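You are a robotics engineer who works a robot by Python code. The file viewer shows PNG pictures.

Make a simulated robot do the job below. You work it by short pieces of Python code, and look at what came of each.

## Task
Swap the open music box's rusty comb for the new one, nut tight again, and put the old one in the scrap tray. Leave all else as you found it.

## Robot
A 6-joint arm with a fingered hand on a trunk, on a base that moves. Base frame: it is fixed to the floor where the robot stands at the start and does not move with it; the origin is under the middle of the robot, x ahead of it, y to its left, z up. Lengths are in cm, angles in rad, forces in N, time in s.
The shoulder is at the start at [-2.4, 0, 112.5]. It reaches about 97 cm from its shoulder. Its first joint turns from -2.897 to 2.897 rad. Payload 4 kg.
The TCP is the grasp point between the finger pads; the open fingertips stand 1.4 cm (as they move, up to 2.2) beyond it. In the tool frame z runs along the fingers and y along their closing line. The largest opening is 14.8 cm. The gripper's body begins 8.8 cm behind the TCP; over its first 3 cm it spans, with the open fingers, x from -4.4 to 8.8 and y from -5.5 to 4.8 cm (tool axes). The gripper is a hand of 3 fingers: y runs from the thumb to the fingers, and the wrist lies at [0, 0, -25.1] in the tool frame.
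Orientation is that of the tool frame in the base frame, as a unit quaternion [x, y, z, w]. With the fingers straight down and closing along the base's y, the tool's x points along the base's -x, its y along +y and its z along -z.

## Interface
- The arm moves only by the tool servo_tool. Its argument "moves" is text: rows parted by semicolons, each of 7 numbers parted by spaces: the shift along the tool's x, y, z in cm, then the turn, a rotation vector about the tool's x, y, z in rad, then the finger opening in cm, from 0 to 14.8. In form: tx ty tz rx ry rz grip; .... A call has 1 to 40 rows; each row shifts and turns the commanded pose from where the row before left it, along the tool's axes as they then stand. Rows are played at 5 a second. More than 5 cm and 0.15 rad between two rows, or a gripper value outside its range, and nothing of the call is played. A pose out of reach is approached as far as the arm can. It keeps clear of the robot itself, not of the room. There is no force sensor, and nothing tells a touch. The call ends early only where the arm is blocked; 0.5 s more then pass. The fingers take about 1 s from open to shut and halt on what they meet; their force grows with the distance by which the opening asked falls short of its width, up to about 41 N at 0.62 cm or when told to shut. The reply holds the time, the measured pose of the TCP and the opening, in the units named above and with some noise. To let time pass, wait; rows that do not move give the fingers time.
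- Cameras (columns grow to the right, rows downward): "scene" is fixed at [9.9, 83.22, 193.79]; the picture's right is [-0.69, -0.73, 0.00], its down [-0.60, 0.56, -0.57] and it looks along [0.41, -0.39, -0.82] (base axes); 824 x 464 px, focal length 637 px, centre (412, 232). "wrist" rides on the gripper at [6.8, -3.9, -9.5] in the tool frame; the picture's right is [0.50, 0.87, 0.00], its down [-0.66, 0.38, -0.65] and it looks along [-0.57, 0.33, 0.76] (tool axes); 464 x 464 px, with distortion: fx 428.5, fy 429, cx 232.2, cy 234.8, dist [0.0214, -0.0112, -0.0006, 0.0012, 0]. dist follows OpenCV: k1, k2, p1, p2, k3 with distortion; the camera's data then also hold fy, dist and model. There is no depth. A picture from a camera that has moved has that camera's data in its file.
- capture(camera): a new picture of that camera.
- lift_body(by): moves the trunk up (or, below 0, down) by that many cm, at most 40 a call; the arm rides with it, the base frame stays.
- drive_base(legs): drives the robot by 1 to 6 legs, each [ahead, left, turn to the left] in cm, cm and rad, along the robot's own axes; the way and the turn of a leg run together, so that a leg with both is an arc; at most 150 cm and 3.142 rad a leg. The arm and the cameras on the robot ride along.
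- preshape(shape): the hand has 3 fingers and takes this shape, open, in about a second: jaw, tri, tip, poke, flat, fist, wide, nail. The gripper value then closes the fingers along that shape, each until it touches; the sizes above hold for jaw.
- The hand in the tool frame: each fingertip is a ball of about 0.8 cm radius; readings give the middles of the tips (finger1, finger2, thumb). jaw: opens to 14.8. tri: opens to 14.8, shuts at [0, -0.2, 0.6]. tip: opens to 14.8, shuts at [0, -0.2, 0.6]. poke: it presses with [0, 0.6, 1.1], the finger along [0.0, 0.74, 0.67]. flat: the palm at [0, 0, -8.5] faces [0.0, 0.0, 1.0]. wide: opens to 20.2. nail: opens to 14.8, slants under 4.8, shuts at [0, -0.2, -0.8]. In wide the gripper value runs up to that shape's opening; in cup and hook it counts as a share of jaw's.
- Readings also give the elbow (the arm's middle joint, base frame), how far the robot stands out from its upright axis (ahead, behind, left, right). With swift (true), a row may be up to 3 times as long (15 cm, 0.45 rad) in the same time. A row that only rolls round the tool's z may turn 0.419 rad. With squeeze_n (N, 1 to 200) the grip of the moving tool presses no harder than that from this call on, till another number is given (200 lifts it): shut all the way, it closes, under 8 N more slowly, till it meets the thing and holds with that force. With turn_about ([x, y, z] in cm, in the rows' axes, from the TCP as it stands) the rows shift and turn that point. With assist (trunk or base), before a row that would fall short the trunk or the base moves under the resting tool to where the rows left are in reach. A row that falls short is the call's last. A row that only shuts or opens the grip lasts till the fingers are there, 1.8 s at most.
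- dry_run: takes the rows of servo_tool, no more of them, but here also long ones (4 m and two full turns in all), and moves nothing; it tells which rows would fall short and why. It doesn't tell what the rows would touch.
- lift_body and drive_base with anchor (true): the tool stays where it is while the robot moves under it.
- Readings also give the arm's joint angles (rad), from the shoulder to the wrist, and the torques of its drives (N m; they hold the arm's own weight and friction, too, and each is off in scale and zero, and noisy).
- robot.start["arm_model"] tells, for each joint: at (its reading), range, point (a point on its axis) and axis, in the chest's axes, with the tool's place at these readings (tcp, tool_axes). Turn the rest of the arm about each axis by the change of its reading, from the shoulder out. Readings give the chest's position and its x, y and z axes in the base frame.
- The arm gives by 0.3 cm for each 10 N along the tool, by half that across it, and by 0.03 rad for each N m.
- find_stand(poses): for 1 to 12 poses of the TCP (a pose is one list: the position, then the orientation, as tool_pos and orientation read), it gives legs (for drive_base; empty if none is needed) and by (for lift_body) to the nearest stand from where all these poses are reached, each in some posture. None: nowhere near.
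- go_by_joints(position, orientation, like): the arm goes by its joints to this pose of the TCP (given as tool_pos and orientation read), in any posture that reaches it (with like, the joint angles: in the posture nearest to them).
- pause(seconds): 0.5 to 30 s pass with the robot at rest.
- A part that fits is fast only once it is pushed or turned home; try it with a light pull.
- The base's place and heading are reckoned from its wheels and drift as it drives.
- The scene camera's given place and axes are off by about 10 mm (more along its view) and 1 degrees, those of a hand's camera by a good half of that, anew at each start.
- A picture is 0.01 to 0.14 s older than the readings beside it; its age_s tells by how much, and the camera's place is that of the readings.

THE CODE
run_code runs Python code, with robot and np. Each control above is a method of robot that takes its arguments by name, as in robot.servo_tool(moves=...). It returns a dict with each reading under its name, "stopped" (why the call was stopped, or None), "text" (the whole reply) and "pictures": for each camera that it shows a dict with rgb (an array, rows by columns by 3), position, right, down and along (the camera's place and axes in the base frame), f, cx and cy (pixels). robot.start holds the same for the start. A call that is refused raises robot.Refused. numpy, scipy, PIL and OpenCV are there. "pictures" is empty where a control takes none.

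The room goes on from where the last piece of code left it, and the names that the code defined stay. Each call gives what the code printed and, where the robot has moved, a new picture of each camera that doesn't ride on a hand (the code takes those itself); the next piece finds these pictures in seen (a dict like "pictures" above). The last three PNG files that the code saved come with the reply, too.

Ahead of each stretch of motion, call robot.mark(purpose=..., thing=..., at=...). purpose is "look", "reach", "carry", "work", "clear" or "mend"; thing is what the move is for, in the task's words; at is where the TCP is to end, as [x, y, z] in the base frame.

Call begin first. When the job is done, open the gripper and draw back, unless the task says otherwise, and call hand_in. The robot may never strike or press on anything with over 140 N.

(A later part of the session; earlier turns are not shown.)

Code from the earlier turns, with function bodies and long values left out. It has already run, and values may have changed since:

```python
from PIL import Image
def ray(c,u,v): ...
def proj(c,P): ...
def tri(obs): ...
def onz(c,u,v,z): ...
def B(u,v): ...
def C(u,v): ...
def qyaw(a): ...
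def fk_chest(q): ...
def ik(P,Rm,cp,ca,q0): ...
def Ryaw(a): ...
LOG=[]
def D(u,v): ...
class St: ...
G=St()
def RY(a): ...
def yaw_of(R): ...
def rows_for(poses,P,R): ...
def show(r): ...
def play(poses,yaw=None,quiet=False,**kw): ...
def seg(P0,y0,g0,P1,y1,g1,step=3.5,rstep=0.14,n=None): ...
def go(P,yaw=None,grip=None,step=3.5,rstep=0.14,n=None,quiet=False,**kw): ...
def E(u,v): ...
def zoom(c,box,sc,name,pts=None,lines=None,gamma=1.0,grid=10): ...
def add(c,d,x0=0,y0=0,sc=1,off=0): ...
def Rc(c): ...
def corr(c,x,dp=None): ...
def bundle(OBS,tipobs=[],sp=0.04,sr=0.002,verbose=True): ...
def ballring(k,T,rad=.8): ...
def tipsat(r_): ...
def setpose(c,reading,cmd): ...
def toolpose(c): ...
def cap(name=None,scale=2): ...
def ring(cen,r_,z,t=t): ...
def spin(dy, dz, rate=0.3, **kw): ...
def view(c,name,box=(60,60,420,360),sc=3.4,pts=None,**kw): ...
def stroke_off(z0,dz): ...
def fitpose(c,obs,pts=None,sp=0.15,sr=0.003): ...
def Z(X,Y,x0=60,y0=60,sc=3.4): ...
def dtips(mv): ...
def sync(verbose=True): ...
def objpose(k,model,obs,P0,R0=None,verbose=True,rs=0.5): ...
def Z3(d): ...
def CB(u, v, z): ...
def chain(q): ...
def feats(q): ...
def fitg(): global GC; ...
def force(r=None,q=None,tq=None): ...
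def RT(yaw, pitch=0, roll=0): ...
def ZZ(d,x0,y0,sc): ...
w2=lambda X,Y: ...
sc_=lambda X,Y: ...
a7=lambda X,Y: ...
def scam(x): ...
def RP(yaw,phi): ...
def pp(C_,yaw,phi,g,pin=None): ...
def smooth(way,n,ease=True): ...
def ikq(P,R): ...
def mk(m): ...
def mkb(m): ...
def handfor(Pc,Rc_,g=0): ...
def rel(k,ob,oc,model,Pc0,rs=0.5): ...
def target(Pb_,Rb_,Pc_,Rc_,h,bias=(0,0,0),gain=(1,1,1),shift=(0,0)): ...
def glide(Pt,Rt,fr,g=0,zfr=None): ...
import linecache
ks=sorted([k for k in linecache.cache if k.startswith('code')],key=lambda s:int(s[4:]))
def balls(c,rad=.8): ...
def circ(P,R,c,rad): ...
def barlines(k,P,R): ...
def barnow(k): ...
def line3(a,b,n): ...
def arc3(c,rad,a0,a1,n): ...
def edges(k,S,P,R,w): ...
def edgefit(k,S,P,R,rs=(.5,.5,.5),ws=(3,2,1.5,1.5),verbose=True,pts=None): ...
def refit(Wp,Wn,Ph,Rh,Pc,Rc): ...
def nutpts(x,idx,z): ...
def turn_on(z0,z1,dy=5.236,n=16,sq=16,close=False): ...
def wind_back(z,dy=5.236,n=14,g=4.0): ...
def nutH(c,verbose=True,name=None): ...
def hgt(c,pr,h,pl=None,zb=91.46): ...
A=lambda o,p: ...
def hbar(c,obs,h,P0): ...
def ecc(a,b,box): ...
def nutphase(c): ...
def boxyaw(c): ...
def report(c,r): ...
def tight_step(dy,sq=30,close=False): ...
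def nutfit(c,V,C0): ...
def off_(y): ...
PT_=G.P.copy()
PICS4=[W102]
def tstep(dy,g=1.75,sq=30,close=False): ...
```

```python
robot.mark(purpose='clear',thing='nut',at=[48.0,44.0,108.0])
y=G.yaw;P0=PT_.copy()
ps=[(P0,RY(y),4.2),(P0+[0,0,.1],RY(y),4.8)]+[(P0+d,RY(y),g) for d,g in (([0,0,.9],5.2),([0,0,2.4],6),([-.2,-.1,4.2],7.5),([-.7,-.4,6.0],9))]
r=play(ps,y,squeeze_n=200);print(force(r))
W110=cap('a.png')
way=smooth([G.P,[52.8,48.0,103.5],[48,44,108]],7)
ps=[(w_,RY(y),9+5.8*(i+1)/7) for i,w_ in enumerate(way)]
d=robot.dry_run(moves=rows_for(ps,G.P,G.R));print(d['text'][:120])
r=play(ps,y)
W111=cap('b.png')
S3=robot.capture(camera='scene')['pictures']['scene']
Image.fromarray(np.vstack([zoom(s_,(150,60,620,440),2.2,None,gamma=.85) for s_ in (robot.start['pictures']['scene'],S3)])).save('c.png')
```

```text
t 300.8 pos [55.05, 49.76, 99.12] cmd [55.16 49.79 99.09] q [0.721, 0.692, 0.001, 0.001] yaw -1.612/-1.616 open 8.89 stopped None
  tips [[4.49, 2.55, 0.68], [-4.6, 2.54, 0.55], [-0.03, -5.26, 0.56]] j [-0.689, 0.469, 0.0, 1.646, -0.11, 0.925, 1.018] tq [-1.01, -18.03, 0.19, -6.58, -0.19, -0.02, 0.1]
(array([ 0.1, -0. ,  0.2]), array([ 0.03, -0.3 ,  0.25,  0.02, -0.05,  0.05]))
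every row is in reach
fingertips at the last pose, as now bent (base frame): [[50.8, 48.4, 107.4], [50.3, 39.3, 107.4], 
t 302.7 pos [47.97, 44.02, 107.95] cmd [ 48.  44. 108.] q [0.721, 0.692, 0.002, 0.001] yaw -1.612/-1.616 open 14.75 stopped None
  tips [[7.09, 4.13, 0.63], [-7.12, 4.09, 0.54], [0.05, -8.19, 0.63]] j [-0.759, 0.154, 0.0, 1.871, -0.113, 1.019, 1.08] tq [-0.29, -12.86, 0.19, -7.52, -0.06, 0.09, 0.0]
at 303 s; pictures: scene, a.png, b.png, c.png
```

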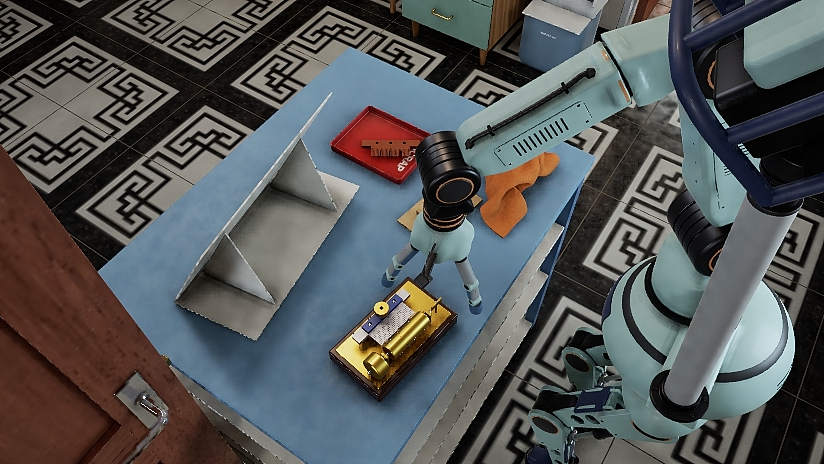

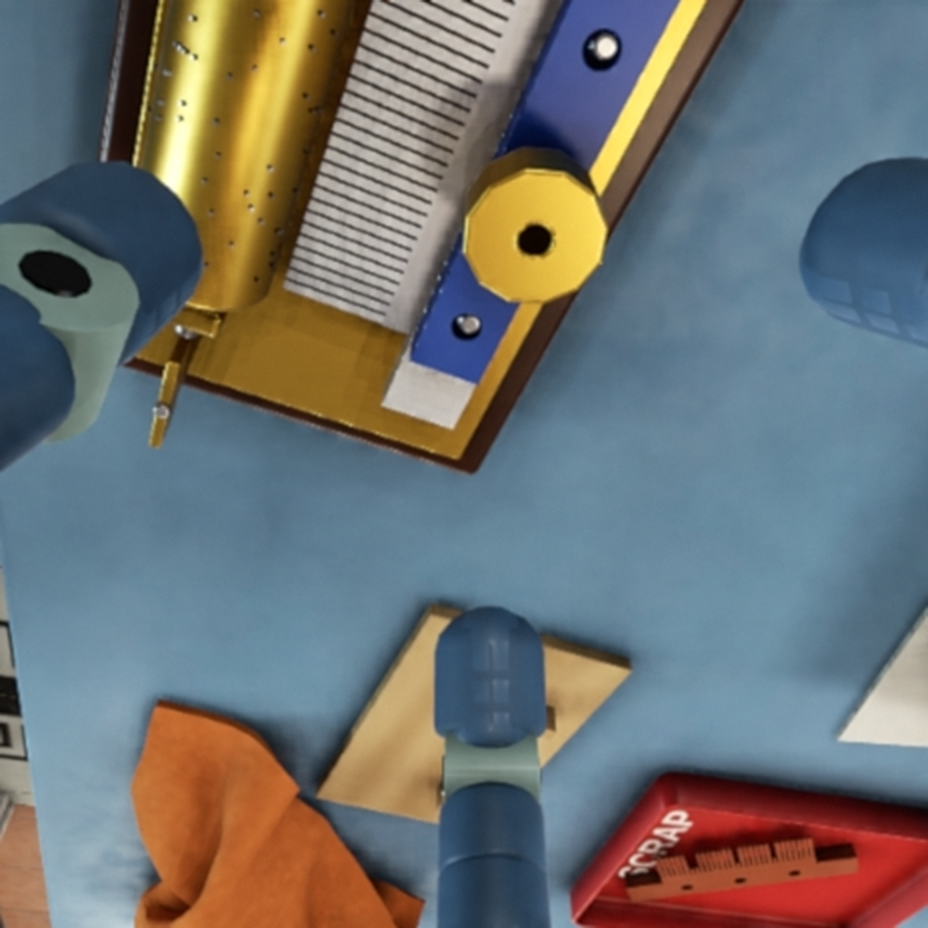

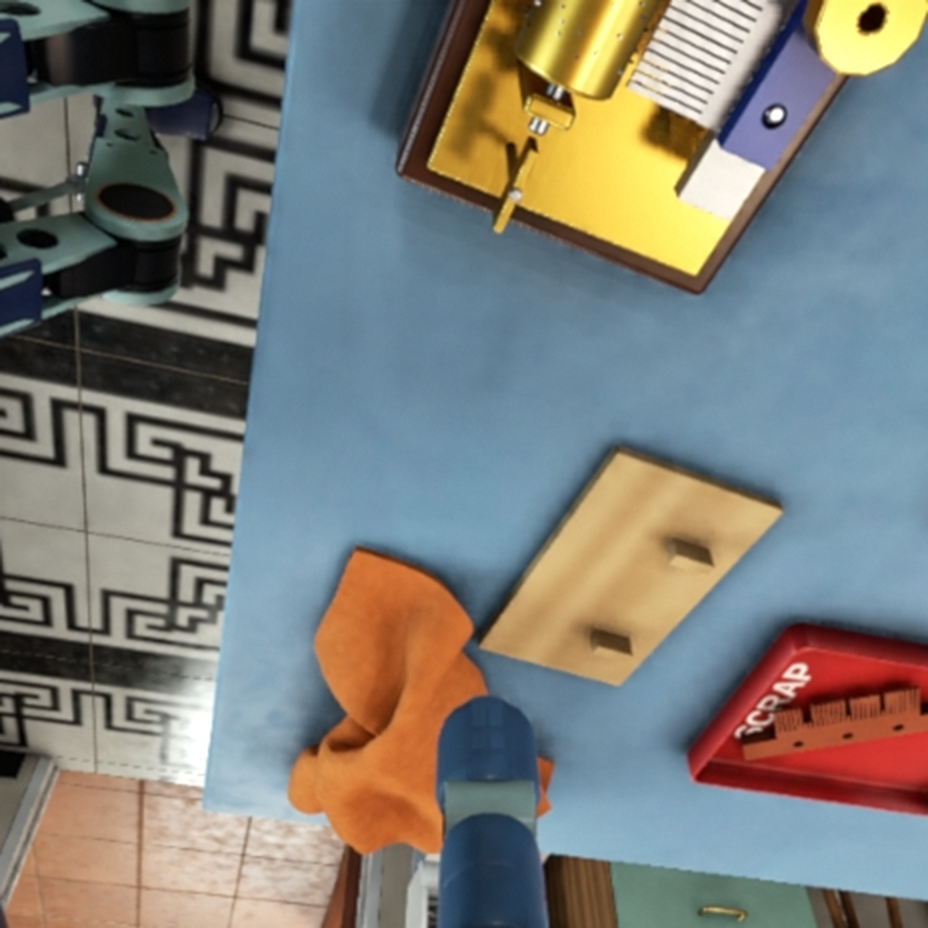

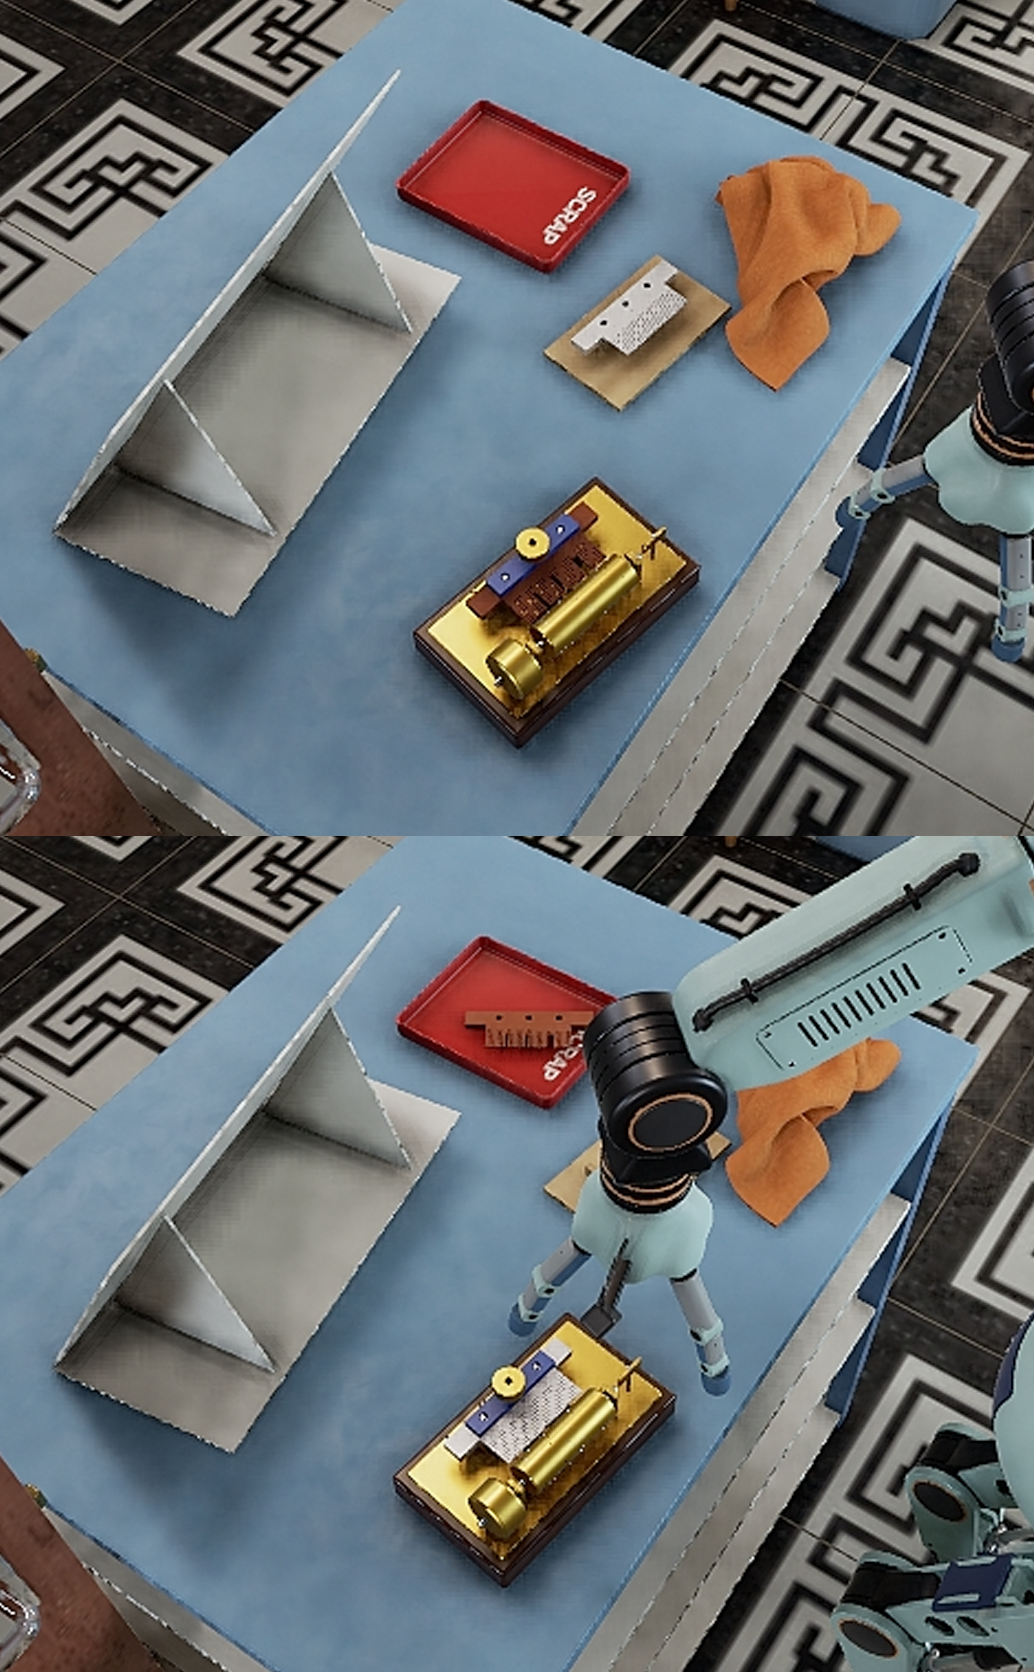

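Request:
hand_in()

```text
Handed in.
```

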